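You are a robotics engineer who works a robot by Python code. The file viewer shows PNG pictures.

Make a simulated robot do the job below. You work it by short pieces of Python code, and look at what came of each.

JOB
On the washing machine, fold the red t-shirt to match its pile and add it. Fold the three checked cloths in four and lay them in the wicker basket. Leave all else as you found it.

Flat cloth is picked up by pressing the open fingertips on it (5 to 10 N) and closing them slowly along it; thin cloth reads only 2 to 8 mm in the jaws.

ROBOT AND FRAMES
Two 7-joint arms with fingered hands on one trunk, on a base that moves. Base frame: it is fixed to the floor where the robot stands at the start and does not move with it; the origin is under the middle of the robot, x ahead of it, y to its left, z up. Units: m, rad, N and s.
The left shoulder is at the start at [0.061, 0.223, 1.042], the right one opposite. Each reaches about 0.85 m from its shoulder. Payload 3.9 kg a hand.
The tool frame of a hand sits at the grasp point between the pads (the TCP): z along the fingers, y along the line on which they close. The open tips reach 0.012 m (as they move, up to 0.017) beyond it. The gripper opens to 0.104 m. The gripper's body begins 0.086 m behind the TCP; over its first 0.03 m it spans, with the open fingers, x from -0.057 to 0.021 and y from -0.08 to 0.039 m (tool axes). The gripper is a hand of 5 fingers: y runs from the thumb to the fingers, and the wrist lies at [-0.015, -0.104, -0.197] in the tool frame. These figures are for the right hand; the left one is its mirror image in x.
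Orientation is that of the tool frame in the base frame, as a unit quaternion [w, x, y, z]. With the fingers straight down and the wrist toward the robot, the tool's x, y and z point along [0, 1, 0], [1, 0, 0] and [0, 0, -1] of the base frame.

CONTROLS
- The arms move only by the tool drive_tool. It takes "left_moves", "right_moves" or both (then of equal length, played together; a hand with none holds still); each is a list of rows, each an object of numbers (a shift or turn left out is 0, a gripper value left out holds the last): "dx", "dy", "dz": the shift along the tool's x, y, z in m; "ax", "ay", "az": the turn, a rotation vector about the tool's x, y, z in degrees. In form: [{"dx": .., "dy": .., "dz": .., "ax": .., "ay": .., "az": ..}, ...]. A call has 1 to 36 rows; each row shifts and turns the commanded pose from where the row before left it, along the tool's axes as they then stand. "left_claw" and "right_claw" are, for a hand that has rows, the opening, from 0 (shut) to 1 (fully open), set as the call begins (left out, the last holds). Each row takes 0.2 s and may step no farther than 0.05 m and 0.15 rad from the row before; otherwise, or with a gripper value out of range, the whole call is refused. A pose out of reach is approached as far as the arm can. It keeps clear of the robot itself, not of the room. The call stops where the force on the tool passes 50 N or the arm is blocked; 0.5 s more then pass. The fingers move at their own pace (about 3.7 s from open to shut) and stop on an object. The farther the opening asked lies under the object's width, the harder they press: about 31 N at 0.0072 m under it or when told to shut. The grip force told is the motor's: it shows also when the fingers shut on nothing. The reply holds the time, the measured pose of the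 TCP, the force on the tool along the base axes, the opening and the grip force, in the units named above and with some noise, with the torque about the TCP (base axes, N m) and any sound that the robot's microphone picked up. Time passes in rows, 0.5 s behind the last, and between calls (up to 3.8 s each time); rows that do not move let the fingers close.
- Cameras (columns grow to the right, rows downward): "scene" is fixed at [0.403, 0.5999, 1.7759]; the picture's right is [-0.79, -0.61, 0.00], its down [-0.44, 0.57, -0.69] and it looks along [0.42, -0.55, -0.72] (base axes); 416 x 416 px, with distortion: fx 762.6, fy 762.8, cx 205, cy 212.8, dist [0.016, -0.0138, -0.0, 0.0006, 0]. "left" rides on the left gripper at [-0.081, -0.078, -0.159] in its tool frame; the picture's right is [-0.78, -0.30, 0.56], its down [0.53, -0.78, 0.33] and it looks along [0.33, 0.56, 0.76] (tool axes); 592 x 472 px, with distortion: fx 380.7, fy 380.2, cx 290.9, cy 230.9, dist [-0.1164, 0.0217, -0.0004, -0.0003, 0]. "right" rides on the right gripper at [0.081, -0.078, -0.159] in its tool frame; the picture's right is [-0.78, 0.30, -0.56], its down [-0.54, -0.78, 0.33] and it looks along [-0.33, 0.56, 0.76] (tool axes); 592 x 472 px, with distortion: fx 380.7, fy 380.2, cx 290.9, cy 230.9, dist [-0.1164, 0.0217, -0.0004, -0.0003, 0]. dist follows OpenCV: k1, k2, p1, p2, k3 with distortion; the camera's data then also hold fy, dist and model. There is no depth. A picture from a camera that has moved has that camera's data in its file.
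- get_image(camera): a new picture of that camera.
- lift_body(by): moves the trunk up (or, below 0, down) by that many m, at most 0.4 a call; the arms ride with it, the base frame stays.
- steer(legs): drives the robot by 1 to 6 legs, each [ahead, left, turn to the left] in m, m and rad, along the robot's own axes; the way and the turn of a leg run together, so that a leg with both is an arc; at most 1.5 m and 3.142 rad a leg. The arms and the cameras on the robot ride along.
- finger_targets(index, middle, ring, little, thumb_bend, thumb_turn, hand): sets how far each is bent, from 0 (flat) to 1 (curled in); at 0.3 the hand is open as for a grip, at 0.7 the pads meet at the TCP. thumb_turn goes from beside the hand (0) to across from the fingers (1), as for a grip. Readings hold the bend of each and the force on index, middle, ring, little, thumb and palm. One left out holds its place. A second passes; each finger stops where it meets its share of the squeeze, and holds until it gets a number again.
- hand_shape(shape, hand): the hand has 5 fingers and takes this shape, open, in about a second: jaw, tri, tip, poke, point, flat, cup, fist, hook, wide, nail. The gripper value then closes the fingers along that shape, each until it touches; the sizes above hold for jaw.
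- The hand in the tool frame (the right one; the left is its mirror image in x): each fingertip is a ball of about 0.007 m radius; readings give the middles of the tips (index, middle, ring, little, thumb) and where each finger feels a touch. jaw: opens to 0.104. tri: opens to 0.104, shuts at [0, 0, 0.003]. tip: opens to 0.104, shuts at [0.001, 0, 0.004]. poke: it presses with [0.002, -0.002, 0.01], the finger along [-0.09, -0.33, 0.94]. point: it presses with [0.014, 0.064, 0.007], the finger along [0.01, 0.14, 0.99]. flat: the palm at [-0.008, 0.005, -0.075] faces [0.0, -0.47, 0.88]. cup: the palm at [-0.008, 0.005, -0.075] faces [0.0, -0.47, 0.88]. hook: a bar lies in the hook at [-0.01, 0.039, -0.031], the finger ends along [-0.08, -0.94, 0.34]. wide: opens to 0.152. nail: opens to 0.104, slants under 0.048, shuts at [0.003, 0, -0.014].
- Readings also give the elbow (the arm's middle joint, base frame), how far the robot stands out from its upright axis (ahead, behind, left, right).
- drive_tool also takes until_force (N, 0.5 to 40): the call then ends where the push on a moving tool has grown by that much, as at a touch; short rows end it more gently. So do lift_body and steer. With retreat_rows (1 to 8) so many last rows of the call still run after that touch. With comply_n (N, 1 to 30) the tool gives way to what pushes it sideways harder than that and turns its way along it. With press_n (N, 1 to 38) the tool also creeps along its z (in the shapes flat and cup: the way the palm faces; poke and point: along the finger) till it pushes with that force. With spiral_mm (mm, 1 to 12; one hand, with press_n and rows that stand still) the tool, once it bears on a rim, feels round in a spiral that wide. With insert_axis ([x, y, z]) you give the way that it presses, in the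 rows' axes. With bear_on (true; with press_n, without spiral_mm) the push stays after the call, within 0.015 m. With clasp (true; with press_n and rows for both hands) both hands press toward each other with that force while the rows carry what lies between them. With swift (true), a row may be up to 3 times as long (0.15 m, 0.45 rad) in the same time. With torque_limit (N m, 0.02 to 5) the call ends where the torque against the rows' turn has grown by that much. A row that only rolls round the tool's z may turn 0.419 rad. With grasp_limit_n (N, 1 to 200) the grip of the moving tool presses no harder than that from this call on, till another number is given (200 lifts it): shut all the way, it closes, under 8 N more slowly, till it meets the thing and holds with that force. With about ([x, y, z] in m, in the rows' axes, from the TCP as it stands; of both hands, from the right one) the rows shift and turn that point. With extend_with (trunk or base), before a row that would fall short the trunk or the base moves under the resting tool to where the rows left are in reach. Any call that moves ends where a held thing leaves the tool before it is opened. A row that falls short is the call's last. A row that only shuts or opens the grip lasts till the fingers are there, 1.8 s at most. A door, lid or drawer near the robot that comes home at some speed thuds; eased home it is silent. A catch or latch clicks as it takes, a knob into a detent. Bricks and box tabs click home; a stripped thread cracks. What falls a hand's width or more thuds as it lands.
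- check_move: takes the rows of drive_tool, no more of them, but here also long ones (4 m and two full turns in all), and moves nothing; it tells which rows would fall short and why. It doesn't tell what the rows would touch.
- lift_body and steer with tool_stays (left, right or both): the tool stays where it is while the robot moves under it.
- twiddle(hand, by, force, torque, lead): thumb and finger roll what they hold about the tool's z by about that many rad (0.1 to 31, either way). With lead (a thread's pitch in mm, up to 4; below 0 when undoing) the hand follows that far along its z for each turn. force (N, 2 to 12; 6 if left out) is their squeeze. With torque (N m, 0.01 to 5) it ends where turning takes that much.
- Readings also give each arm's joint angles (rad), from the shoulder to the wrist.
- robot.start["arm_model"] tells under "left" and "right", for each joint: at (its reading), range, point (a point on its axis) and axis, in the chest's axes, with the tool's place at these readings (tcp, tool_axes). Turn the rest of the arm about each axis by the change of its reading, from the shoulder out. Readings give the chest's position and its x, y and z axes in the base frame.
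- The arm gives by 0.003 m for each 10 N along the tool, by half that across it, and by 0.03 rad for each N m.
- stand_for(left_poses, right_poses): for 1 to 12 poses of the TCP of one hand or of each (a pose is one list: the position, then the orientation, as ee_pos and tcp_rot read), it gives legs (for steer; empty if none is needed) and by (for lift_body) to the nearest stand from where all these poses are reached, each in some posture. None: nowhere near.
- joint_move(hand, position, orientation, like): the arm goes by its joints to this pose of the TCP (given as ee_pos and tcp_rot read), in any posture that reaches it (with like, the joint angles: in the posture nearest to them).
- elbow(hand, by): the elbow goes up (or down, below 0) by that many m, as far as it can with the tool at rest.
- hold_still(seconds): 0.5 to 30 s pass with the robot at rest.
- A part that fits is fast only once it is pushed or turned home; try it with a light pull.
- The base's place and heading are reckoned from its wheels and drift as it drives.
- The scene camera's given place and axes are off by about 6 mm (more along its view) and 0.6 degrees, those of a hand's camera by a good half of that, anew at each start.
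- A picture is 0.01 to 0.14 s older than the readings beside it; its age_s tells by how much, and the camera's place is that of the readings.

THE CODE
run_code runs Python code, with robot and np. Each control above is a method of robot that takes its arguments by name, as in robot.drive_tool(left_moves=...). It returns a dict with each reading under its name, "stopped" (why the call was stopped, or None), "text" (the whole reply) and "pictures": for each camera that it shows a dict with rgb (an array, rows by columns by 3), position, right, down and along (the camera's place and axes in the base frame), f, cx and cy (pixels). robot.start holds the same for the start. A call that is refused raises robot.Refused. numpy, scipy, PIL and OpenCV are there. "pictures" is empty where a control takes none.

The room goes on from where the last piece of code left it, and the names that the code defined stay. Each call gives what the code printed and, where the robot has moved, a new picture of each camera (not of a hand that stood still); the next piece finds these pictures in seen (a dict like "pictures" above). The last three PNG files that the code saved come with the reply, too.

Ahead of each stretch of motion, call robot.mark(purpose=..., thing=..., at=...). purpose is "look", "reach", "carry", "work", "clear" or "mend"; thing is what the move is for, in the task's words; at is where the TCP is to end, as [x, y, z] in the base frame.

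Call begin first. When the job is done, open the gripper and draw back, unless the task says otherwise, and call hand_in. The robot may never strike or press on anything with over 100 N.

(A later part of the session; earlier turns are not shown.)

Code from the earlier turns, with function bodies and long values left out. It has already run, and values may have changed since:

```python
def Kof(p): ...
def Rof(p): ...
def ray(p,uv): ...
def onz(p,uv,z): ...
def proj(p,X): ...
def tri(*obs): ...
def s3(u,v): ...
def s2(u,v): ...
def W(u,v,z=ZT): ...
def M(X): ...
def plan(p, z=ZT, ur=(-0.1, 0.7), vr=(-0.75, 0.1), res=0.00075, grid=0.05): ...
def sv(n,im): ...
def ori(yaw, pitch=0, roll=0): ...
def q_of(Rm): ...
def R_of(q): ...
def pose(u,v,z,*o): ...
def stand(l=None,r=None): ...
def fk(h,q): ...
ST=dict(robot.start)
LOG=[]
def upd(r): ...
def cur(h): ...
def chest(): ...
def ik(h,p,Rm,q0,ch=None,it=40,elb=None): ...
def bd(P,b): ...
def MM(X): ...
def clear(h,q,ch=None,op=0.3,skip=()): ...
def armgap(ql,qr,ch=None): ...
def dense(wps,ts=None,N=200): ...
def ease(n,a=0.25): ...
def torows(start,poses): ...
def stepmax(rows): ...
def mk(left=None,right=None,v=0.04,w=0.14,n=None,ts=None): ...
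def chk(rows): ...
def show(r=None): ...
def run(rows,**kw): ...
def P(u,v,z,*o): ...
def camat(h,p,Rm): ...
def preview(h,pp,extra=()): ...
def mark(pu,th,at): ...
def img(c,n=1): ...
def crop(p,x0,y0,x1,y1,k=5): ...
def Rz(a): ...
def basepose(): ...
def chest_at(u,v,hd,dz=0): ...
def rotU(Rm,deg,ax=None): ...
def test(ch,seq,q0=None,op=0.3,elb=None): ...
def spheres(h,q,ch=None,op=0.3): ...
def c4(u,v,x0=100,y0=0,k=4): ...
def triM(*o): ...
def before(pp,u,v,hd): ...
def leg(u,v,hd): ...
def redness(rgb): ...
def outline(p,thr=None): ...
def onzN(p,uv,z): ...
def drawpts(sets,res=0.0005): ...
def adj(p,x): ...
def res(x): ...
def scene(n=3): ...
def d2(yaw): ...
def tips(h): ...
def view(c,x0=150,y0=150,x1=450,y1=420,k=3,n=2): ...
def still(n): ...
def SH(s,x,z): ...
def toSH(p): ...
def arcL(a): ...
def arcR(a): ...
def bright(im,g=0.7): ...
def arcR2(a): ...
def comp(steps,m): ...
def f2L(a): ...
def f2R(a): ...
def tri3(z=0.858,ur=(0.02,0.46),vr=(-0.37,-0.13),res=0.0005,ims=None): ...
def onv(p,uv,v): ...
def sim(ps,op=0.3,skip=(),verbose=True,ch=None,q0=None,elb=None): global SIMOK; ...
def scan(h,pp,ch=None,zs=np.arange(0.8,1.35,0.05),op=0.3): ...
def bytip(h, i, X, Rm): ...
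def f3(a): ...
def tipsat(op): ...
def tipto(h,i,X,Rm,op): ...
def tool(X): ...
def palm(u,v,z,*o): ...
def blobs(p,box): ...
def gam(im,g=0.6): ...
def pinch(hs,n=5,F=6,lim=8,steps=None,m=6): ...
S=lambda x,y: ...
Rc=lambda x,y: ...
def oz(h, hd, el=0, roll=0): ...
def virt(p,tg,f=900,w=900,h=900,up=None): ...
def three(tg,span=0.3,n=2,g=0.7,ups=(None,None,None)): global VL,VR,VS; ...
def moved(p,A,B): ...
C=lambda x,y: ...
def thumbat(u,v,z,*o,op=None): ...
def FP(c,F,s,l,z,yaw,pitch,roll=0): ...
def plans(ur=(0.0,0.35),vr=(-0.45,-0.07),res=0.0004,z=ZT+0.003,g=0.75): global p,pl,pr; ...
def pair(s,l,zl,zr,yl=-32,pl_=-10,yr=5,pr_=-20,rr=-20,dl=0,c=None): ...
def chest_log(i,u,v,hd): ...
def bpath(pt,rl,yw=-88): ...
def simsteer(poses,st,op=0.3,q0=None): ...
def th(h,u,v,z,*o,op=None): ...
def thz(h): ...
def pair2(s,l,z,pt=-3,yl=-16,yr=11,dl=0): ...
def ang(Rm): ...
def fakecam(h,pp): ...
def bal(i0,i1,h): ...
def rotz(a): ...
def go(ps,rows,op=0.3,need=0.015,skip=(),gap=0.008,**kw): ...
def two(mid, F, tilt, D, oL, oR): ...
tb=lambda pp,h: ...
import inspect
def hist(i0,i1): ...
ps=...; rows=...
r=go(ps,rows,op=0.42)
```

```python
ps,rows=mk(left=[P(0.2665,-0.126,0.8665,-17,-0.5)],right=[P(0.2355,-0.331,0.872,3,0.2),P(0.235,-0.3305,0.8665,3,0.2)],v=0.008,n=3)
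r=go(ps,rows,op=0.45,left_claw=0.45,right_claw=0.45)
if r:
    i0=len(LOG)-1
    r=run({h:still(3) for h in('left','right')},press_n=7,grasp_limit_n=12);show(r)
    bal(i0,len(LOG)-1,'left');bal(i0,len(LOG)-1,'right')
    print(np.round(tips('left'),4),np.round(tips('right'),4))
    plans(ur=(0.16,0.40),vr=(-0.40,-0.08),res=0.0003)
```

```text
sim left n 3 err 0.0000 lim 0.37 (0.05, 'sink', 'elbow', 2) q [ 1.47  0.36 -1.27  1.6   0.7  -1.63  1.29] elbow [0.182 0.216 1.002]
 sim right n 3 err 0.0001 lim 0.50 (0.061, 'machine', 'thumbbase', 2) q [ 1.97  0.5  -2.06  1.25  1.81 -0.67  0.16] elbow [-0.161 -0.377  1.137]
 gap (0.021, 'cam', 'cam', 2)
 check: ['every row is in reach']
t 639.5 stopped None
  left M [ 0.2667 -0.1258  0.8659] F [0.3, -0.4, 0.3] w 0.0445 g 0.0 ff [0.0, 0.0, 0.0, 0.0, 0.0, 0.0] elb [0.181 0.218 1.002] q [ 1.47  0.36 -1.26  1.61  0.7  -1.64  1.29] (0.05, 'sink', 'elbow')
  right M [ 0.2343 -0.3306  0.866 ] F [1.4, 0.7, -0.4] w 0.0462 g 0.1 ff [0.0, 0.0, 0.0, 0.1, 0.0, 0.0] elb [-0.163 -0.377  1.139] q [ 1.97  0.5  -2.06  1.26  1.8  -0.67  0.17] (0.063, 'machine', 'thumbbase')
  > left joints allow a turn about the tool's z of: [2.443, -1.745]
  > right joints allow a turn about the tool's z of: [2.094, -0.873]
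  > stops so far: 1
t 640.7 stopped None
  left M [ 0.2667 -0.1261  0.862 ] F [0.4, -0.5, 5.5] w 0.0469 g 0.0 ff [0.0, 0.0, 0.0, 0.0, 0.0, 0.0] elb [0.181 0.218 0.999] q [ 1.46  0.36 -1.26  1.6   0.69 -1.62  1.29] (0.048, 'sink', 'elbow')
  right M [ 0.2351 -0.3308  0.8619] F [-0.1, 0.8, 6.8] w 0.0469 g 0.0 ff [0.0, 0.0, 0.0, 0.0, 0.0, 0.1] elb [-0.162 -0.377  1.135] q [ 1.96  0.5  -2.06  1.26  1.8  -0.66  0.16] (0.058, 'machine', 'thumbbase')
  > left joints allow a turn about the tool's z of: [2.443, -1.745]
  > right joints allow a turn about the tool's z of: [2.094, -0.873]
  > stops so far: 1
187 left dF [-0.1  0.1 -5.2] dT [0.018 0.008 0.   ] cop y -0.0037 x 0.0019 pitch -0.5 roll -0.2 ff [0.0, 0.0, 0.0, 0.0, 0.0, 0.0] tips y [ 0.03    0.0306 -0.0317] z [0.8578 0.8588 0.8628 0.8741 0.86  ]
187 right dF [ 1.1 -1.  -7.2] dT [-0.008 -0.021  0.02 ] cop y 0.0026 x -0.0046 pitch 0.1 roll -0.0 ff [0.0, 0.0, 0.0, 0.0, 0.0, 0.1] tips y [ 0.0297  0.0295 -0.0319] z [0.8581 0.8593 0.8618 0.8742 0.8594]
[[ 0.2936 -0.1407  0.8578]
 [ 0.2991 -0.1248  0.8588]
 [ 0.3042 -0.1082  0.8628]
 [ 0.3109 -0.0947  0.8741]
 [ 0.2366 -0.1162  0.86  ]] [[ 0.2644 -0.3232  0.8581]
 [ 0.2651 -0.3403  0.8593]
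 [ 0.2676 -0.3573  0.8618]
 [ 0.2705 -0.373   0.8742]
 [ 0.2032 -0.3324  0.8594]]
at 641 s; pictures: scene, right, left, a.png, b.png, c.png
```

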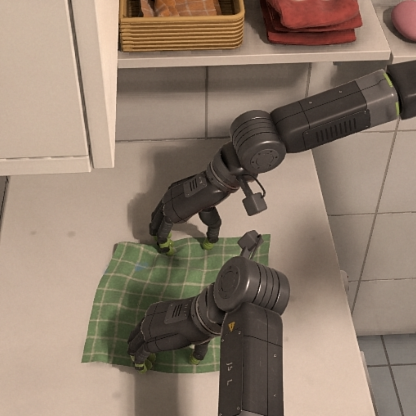

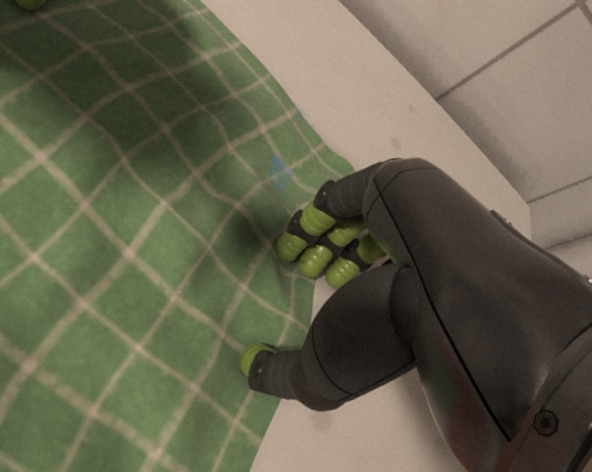

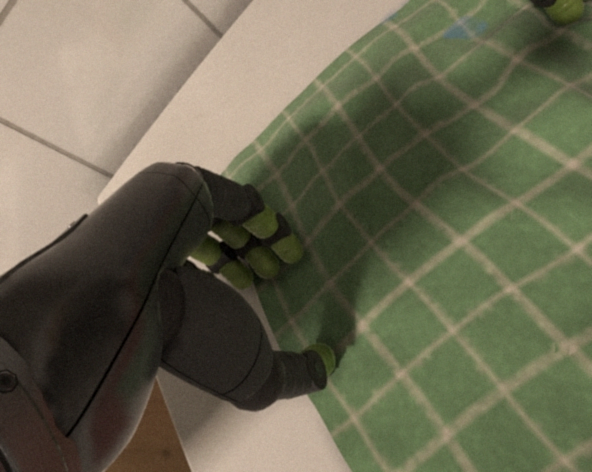

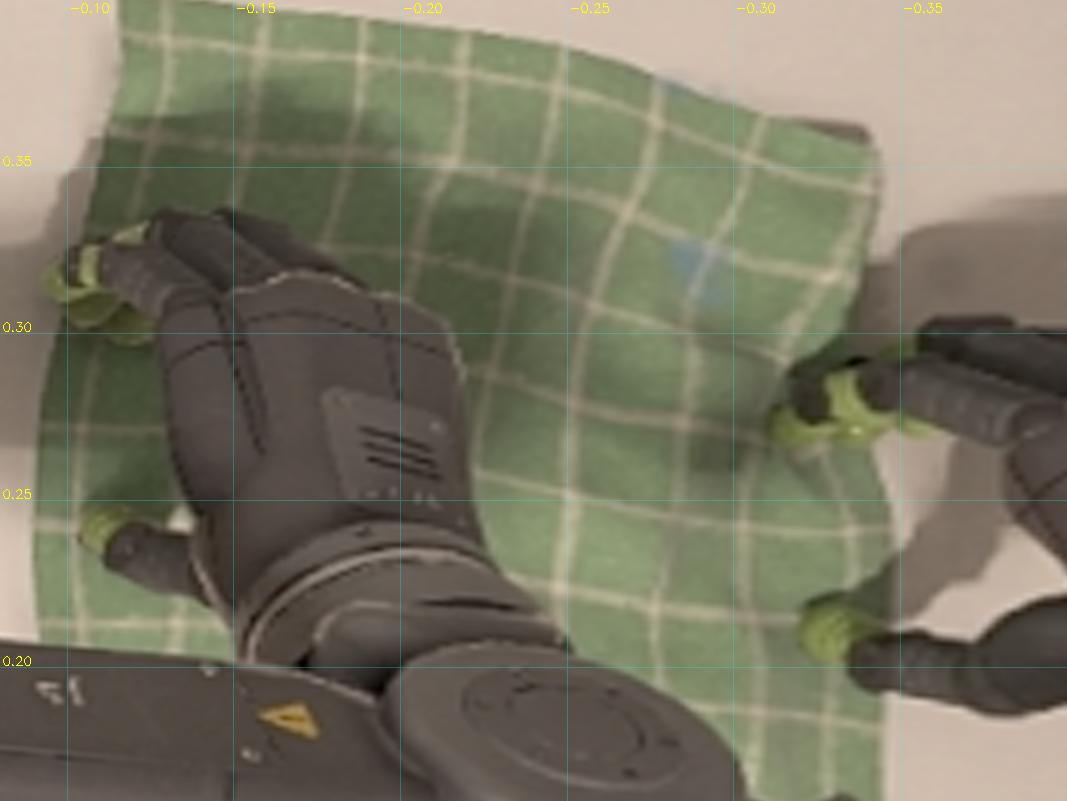

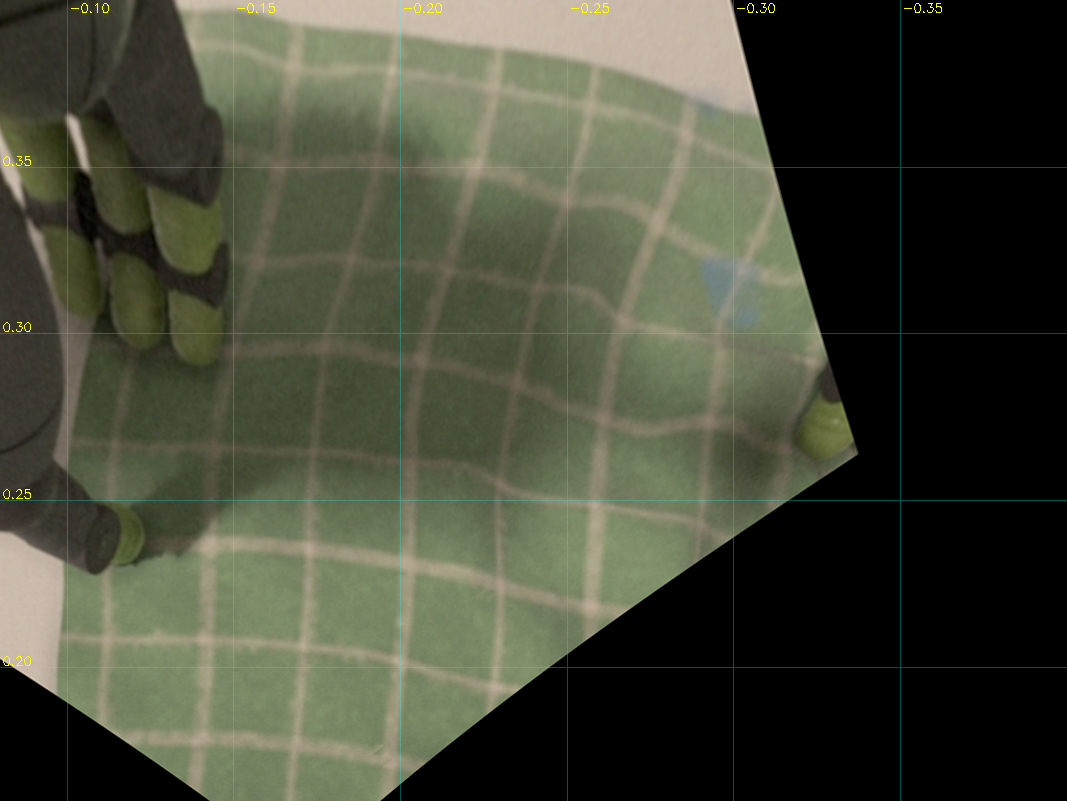

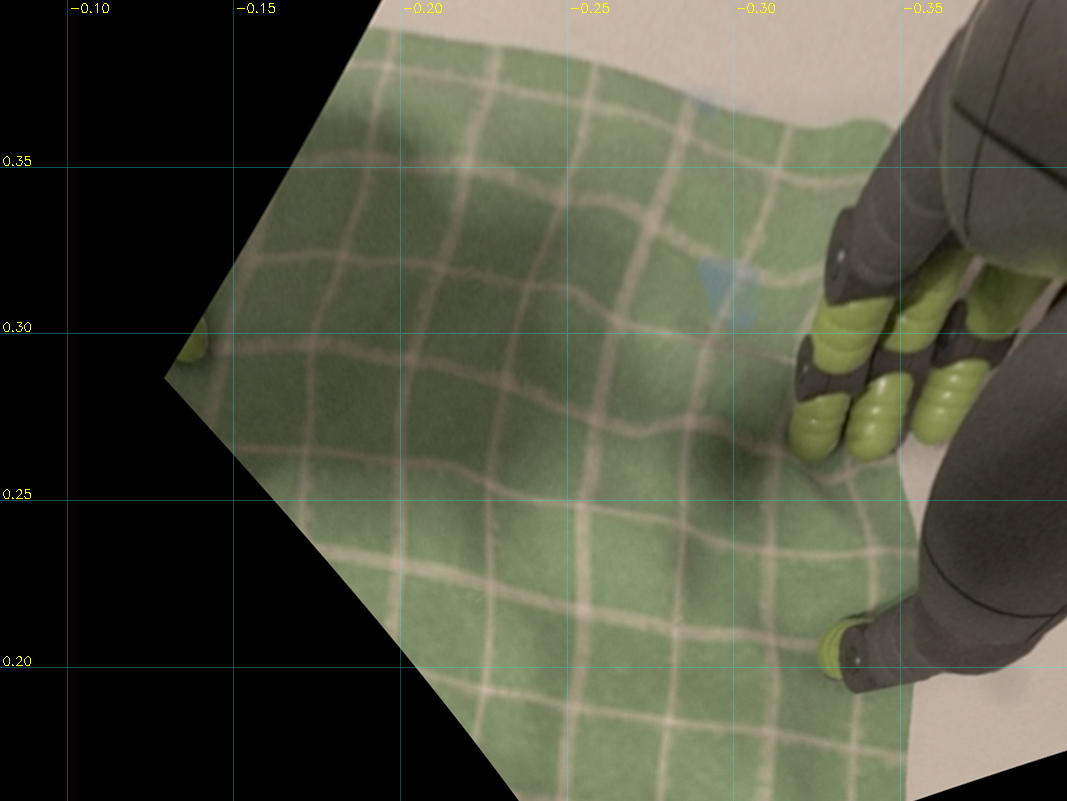

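```python
r=run({h:still(8) for h in('left','right')},press_n=7,left_claw=0,right_claw=0);show(r)
for h in('left','right'):
    ft=np.array(ST[h+'_fingertips']);print(h,ft[[0,1,4],1],'gap',ft[0,1]-ft[4,1])
three(W(0.25,-0.23,0.86),span=0.36)
```

```text
t 645.0 stopped None
  left M [ 0.2667 -0.1269  0.8626] F [-0.4, -1.4, 7.0] w 0.0 g 13.1 ff [0.0, 0.0, 0.0, 0.0, 1.6, 0.1] elb [0.18  0.217 0.999] q [ 1.46  0.36 -1.26  1.6   0.69 -1.62  1.29] (0.048, 'sink', 'elbow')
  right M [ 0.2353 -0.3306  0.8627] F [1.7, 0.2, 7.4] w 0.0 g 11.5 ff [0.1, 0.0, 0.1, 0.1, 0.1, 0.1] elb [-0.161 -0.377  1.135] q [ 1.96  0.5  -2.05  1.25  1.8  -0.66  0.16] (0.059, 'machine', 'thumbbase')
  > left joints allow a turn about the tool's z of: [2.443, -1.745]
  > right joints allow a turn about the tool's z of: [2.094, -1.047]
  > stops so far: 1
left [ 0.0033  0.0028 -0.0108] gap 0.014100000000000001
right [ 0.0046  0.0035 -0.01  ] gap 0.0146
at 645 s; pictures: scene, right, left, a.png, b.png, c.png
```

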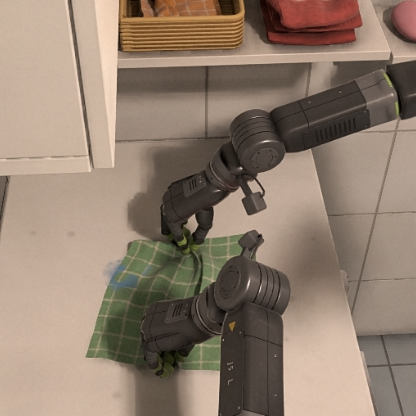

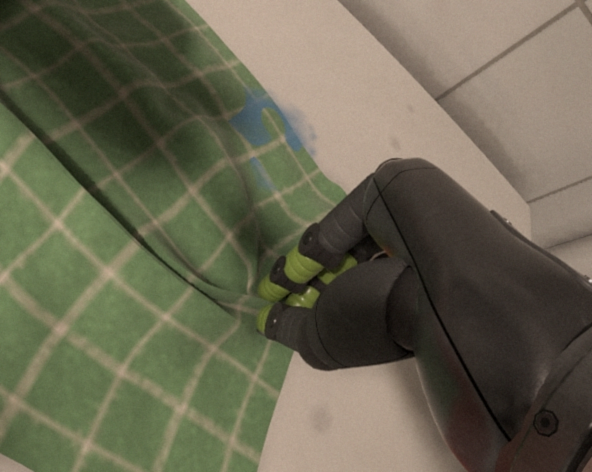

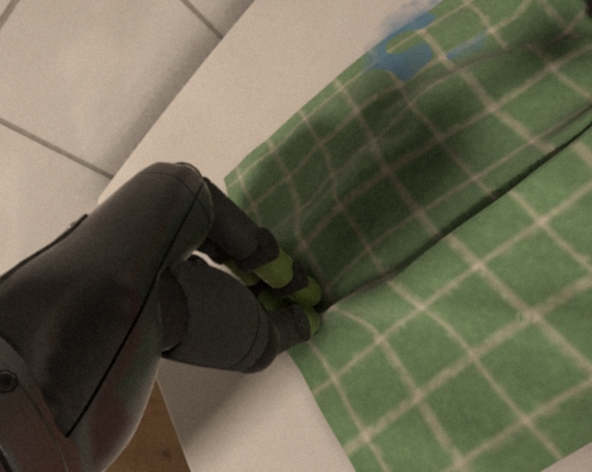

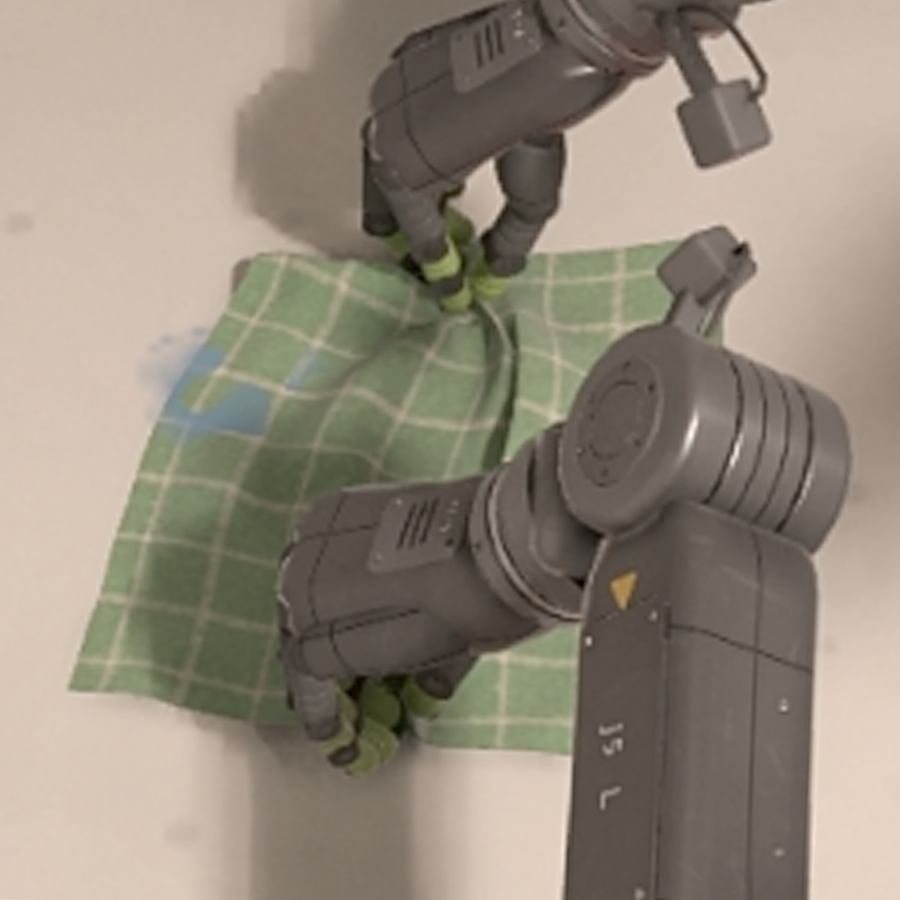

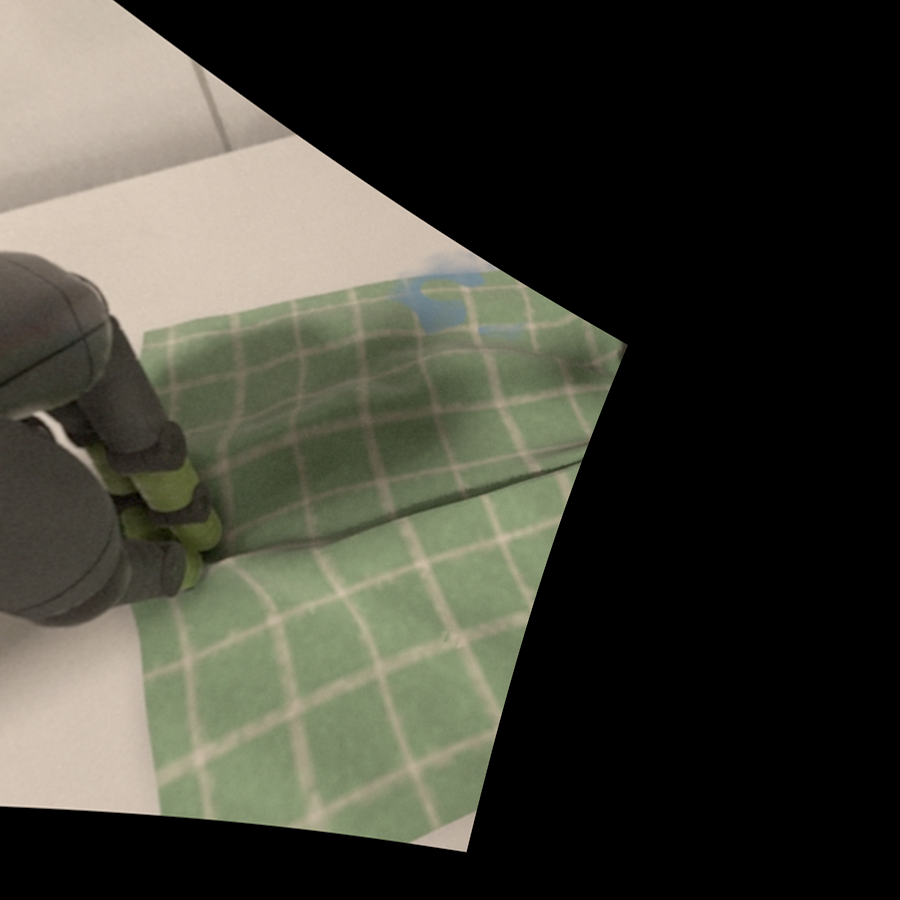

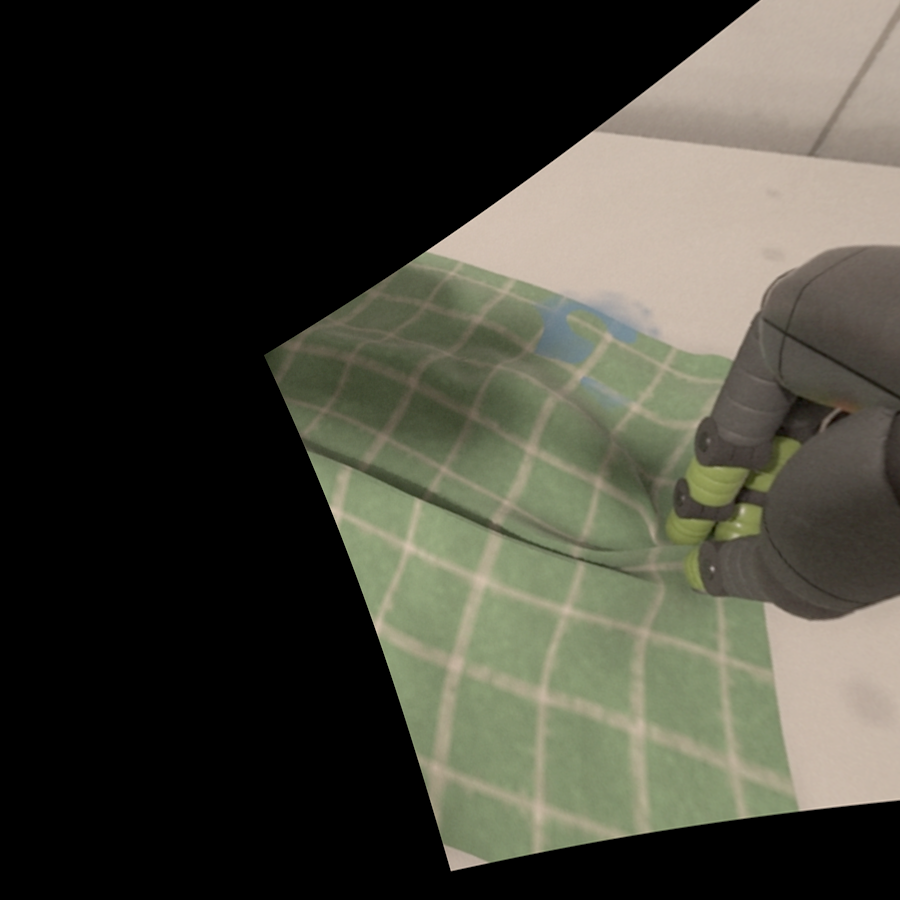

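```python
mark('work','green checked cloth: first fold',W(0.23,-0.125,1.02))
ps,rows=mk(left=[P(0.2665,-0.126,0.895,-17,-0.5),P(0.255,-0.1245,0.96,-19,-3),P(0.23,-0.124,1.02,-22,-5)],
           right=[P(0.235,-0.332,0.895,3,0.2),P(0.224,-0.3335,0.96,3,-3),P(0.199,-0.334,1.02,3,-5)],v=0.02,ts=[0,1,2.6,4.2])
print(len(rows['left']))
r=go(ps,rows,op=0.05)
for h in('left','right'):
    ft=np.array(ST[h+'_fingertips']);print(h,ft[[0,1,4],1],'gap',ft[0,1]-ft[4,1])
three(W(0.215,-0.23,0.95),span=0.36)
```

```text
12
 sim left n 12 err 0.0001 lim 0.17 (0.049, 'sink', 'elbow', 0) q [ 1.7   0.32 -1.13  1.68  0.86 -1.84  1.21] elbow [0.184 0.203 1.079]
 sim right n 12 err 0.0001 lim 0.52 (0.06, 'machine', 'thumbbase', 0) q [ 2.22  0.64 -1.97  1.39  1.87 -0.85  0.16] elbow [-0.222 -0.389  1.199]
 gap (0.021, 'cam', 'cam', 0)
 check: ['every row is in reach']
t 648.6 stopped None
  left M [ 0.2301 -0.124   1.0157] F [0.1, -0.3, 0.0] w 0.0 g 12.5 ff [0.0, 0.0, 0.0, 0.0, 0.0, 0.0] elb [0.186 0.205 1.083] q [ 1.73  0.33 -1.16  1.69  0.88 -1.83  1.23] (0.131, 'sink', 'elbow')
  right M [ 0.1985 -0.3335  1.0137] F [1.2, 0.5, -1.4] w 0.0 g 11.8 ff [0.0, 0.0, 0.1, 0.0, 0.0, 0.0] elb [-0.223 -0.389  1.199] q [ 2.23  0.65 -1.98  1.42  1.86 -0.85  0.18] (0.09, 'pile', 'fore')
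  > left joints allow a turn about the tool's z of: [2.618, -1.92]
  > right joints allow a turn about the tool's z of: [2.443, -1.222]
  > stops so far: 1
left [ 0.0016  0.0028 -0.0083] gap 0.0099
right [ 0.0046  0.0035 -0.01  ] gap 0.0146
at 649 s; pictures: scene, right, left, a.png, b.png, c.png
```

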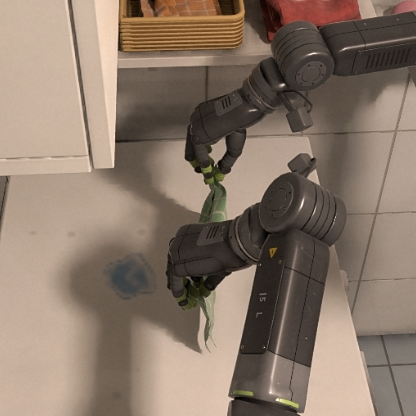

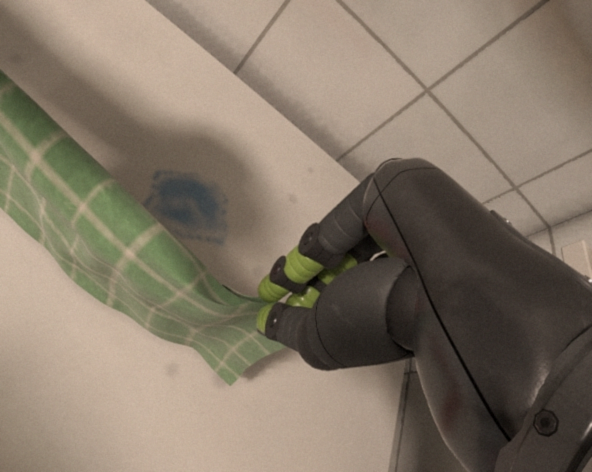

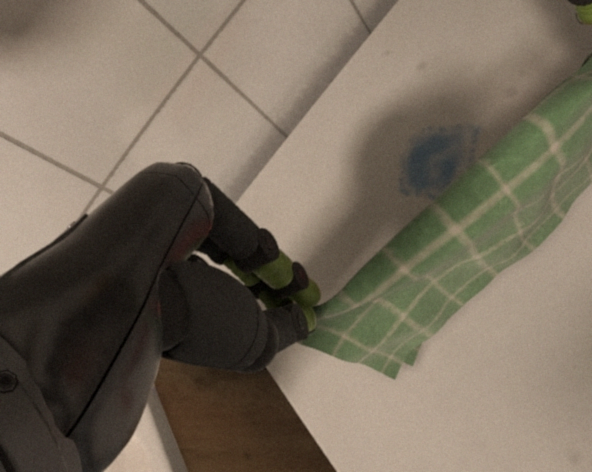

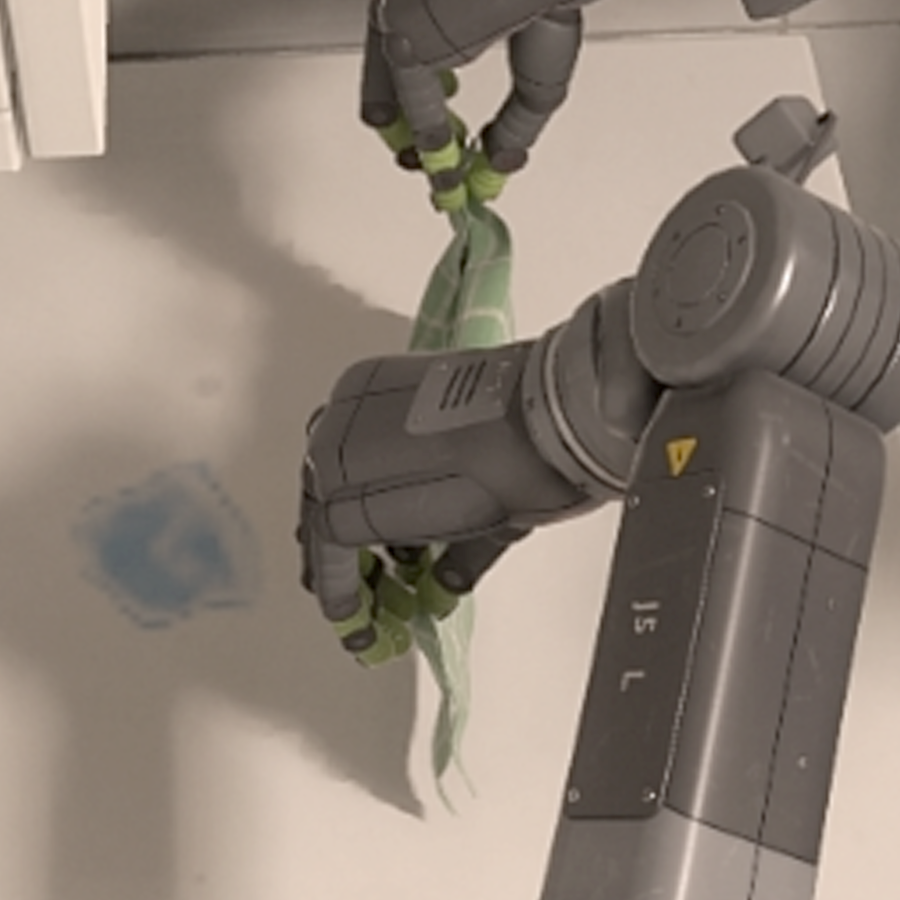

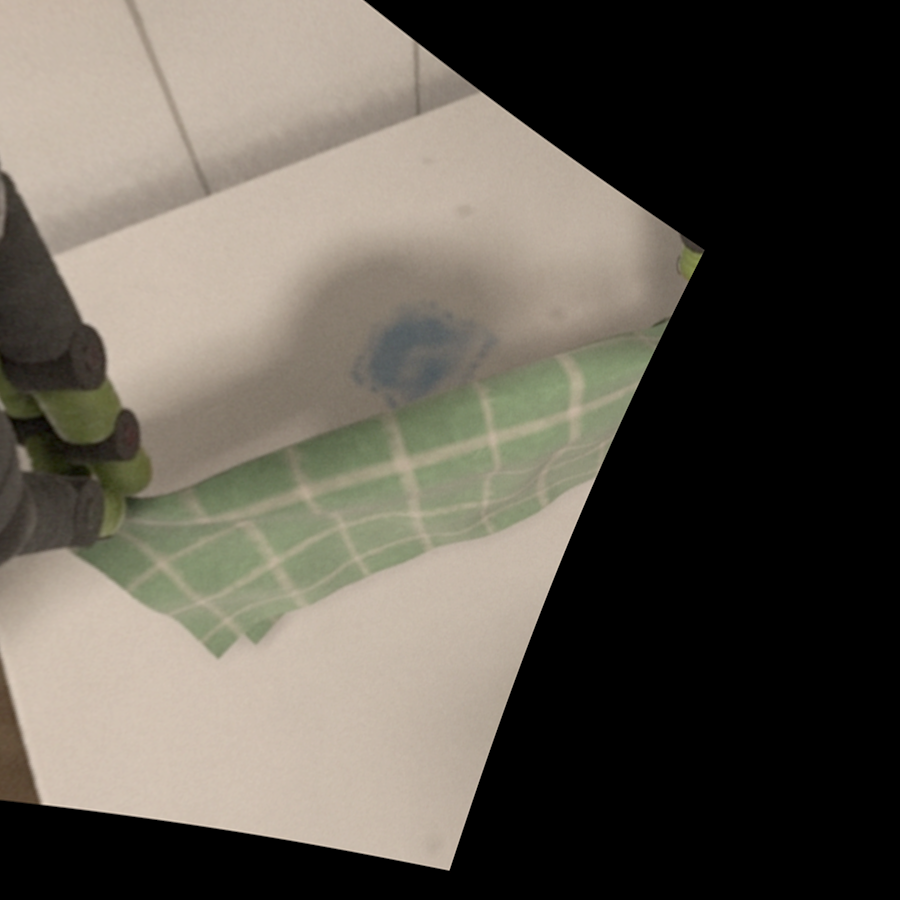

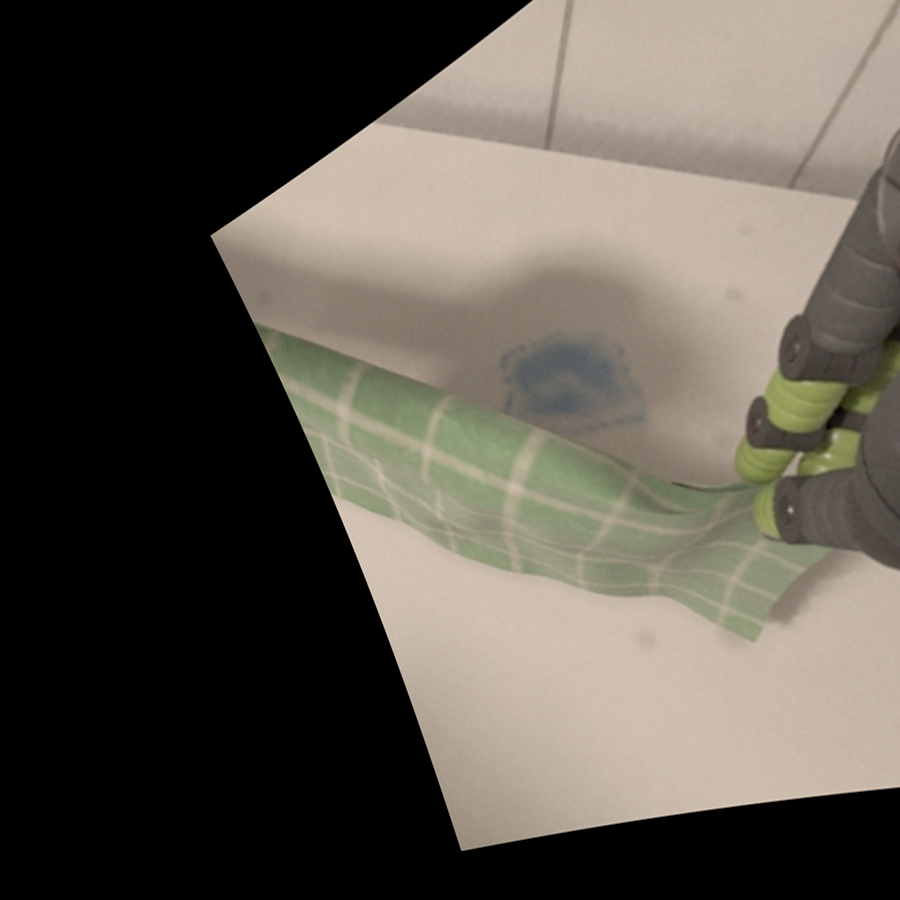

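```python
p=scene(4);pl=img('left',3);pr=img('right',3)
VS=virt(p,W(0.2,-0.3,0.96),900*0.95/0.25);VR=virt(pr,W(0.2,-0.33,0.94),900*0.26/0.18);VL=virt(pl,W(0.23,-0.14,0.94),900*0.26/0.18)
sv('a.png',bright(VS['rgb'],0.8));sv('b.png',bright(VL['rgb'],0.8));sv('c.png',bright(VR['rgb'],0.8))
```

```text
at 649 s; pictures: a.png, b.png, c.png
```

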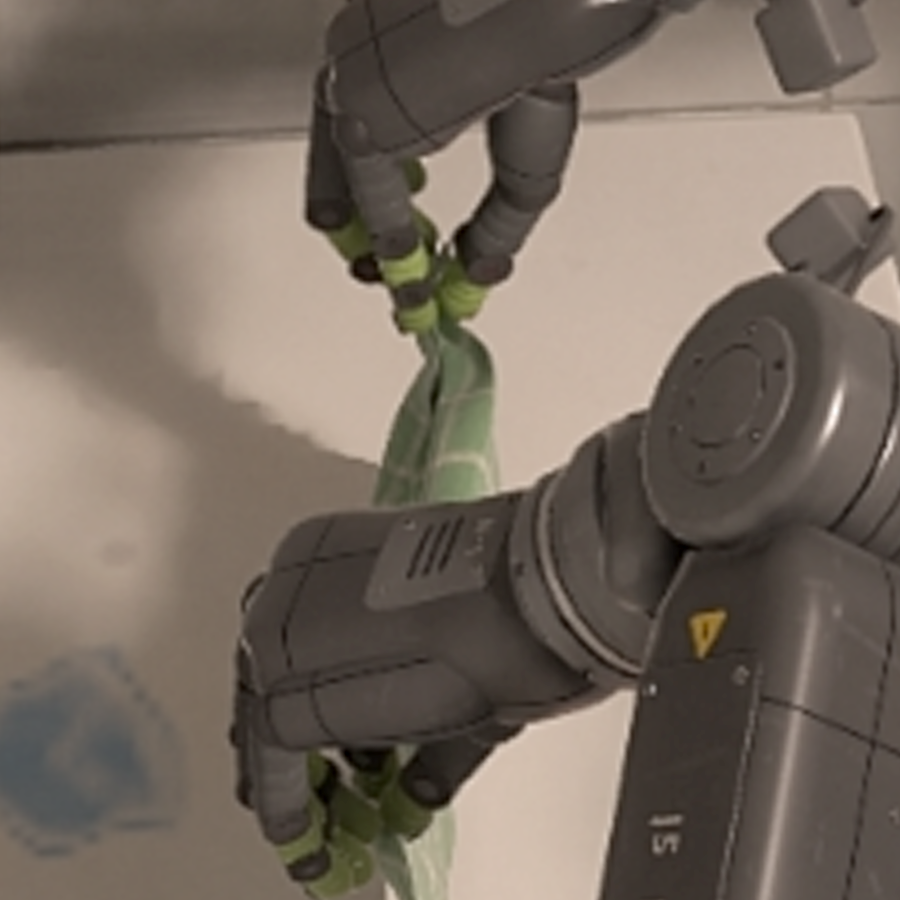

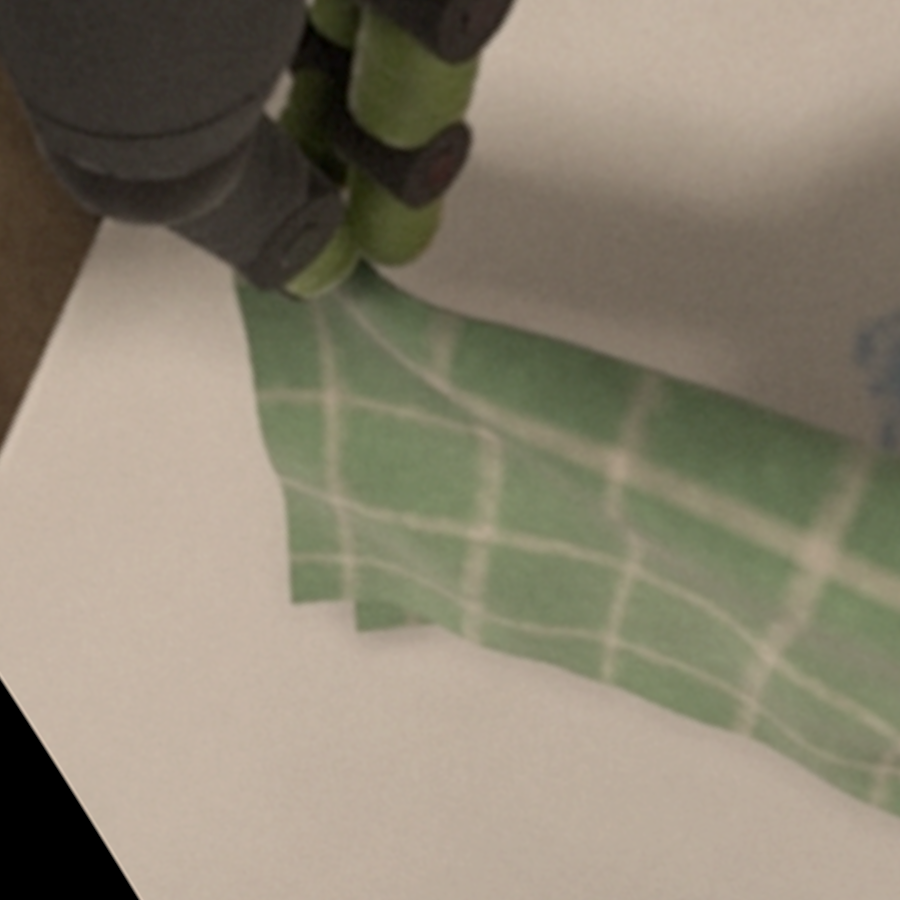

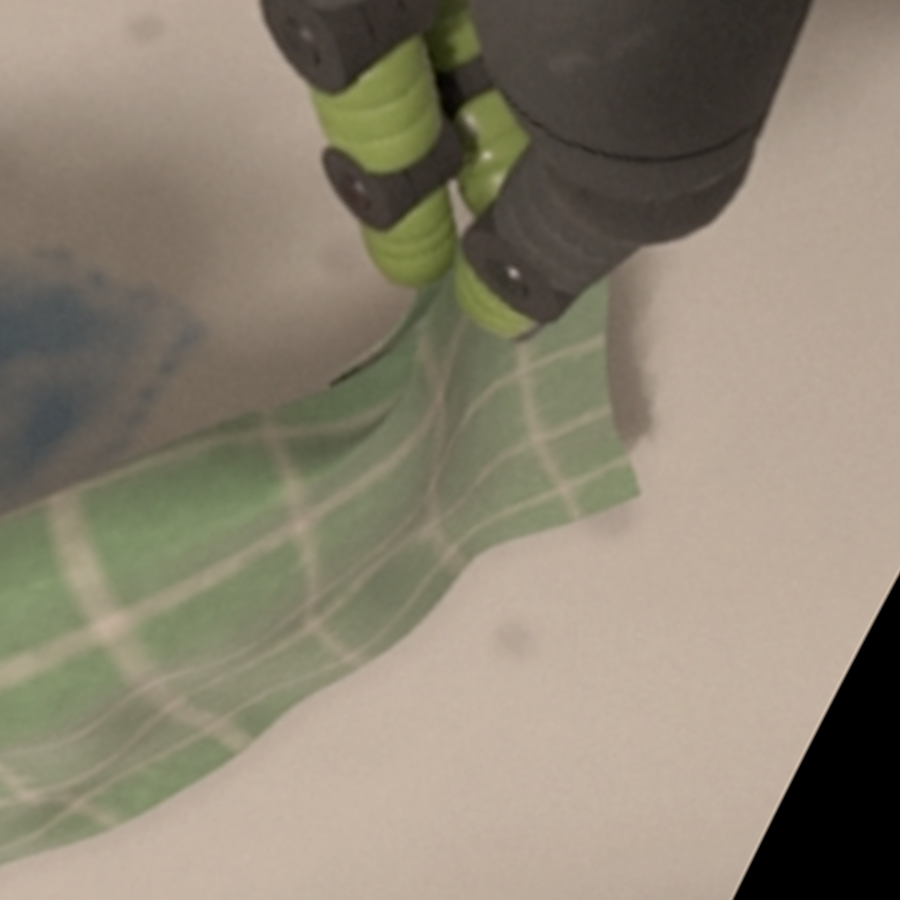

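```python
mark('work','green checked cloth: first fold',W(0.222,-0.128,0.874))
ps,rows=mk(left=[P(0.12,-0.127,1.026,-31,-4,-2),P(0.02,-0.132,1.02,-38,-4,-5),P(-0.022,-0.134,0.995,-41,-4,-5),P(-0.022,-0.134,0.95,-41,-4,-5)],
           right=[P(0.087,-0.336,1.026,2,-8),P(-0.014,-0.341,1.02,1,-11),P(-0.056,-0.343,0.995,0,-12),P(-0.056,-0.343,0.95,0,-12)],v=0.024,ts=[0,2,4,5.2,6.4])
print(len(rows['left']))
r=go(ps,rows,op=0.05)
for h in('left','right'):
    ft=np.array(ST[h+'_fingertips']);print(h,ft[[0,1,4],1],'gap',ft[0,1]-ft[4,1])
three(W(-0.04,-0.24,0.89),span=0.36)
```

```text
19
 sim left n 19 err 0.0002 lim 0.02 (0.112, 'sink', 'elbow', 18) q [ 1.65  0.07 -1.28  2.21  0.94 -1.94  1.71] elbow [0.157 0.124 1.055]
 sim right n 19 err 0.0002 lim 0.19 (0.057, 'shelf2', 'elbow', 9) q [ 2.5   1.6  -2.15  2.32  1.47 -0.91  0.3 ] elbow [-0.493 -0.409  1.067]
 gap (0.04, 'cam', 'cam', 0)
 check: ['every row is in reach']
t 653.5 stopped None
  left M [-0.0224 -0.134   0.9481] F [0.0, -0.6, -0.1] w 0.0 g 11.7 ff [0.1, 0.0, 0.0, 0.0, 0.0, 0.1] elb [0.157 0.145 1.148] q [ 1.95  0.13 -1.49  2.22  1.1  -1.66  1.89] (0.149, 'machine', 'thumbbase')
  right M [-0.0558 -0.3423  0.9489] F [1.0, 0.7, -1.2] w 0.0 g 11.6 ff [0.0, 0.0, 0.1, 0.0, 0.0, 0.0] elb [-0.493 -0.408  1.069] q [ 2.43  1.6  -2.07  2.33  1.47 -0.91  0.31] (0.074, 'shelf2', 'elbow')
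  > left joints allow a turn about the tool's z of: [4.538, -1.396]
  > right joints allow a turn about the tool's z of: [2.618, -3.491]
  > stops so far: 1
left [-0.001   0.0043 -0.0049] gap 0.0039
right [ 0.0046  0.0035 -0.01  ] gap 0.0146
at 654 s; pictures: scene, right, left, a.png, b.png, c.png
```

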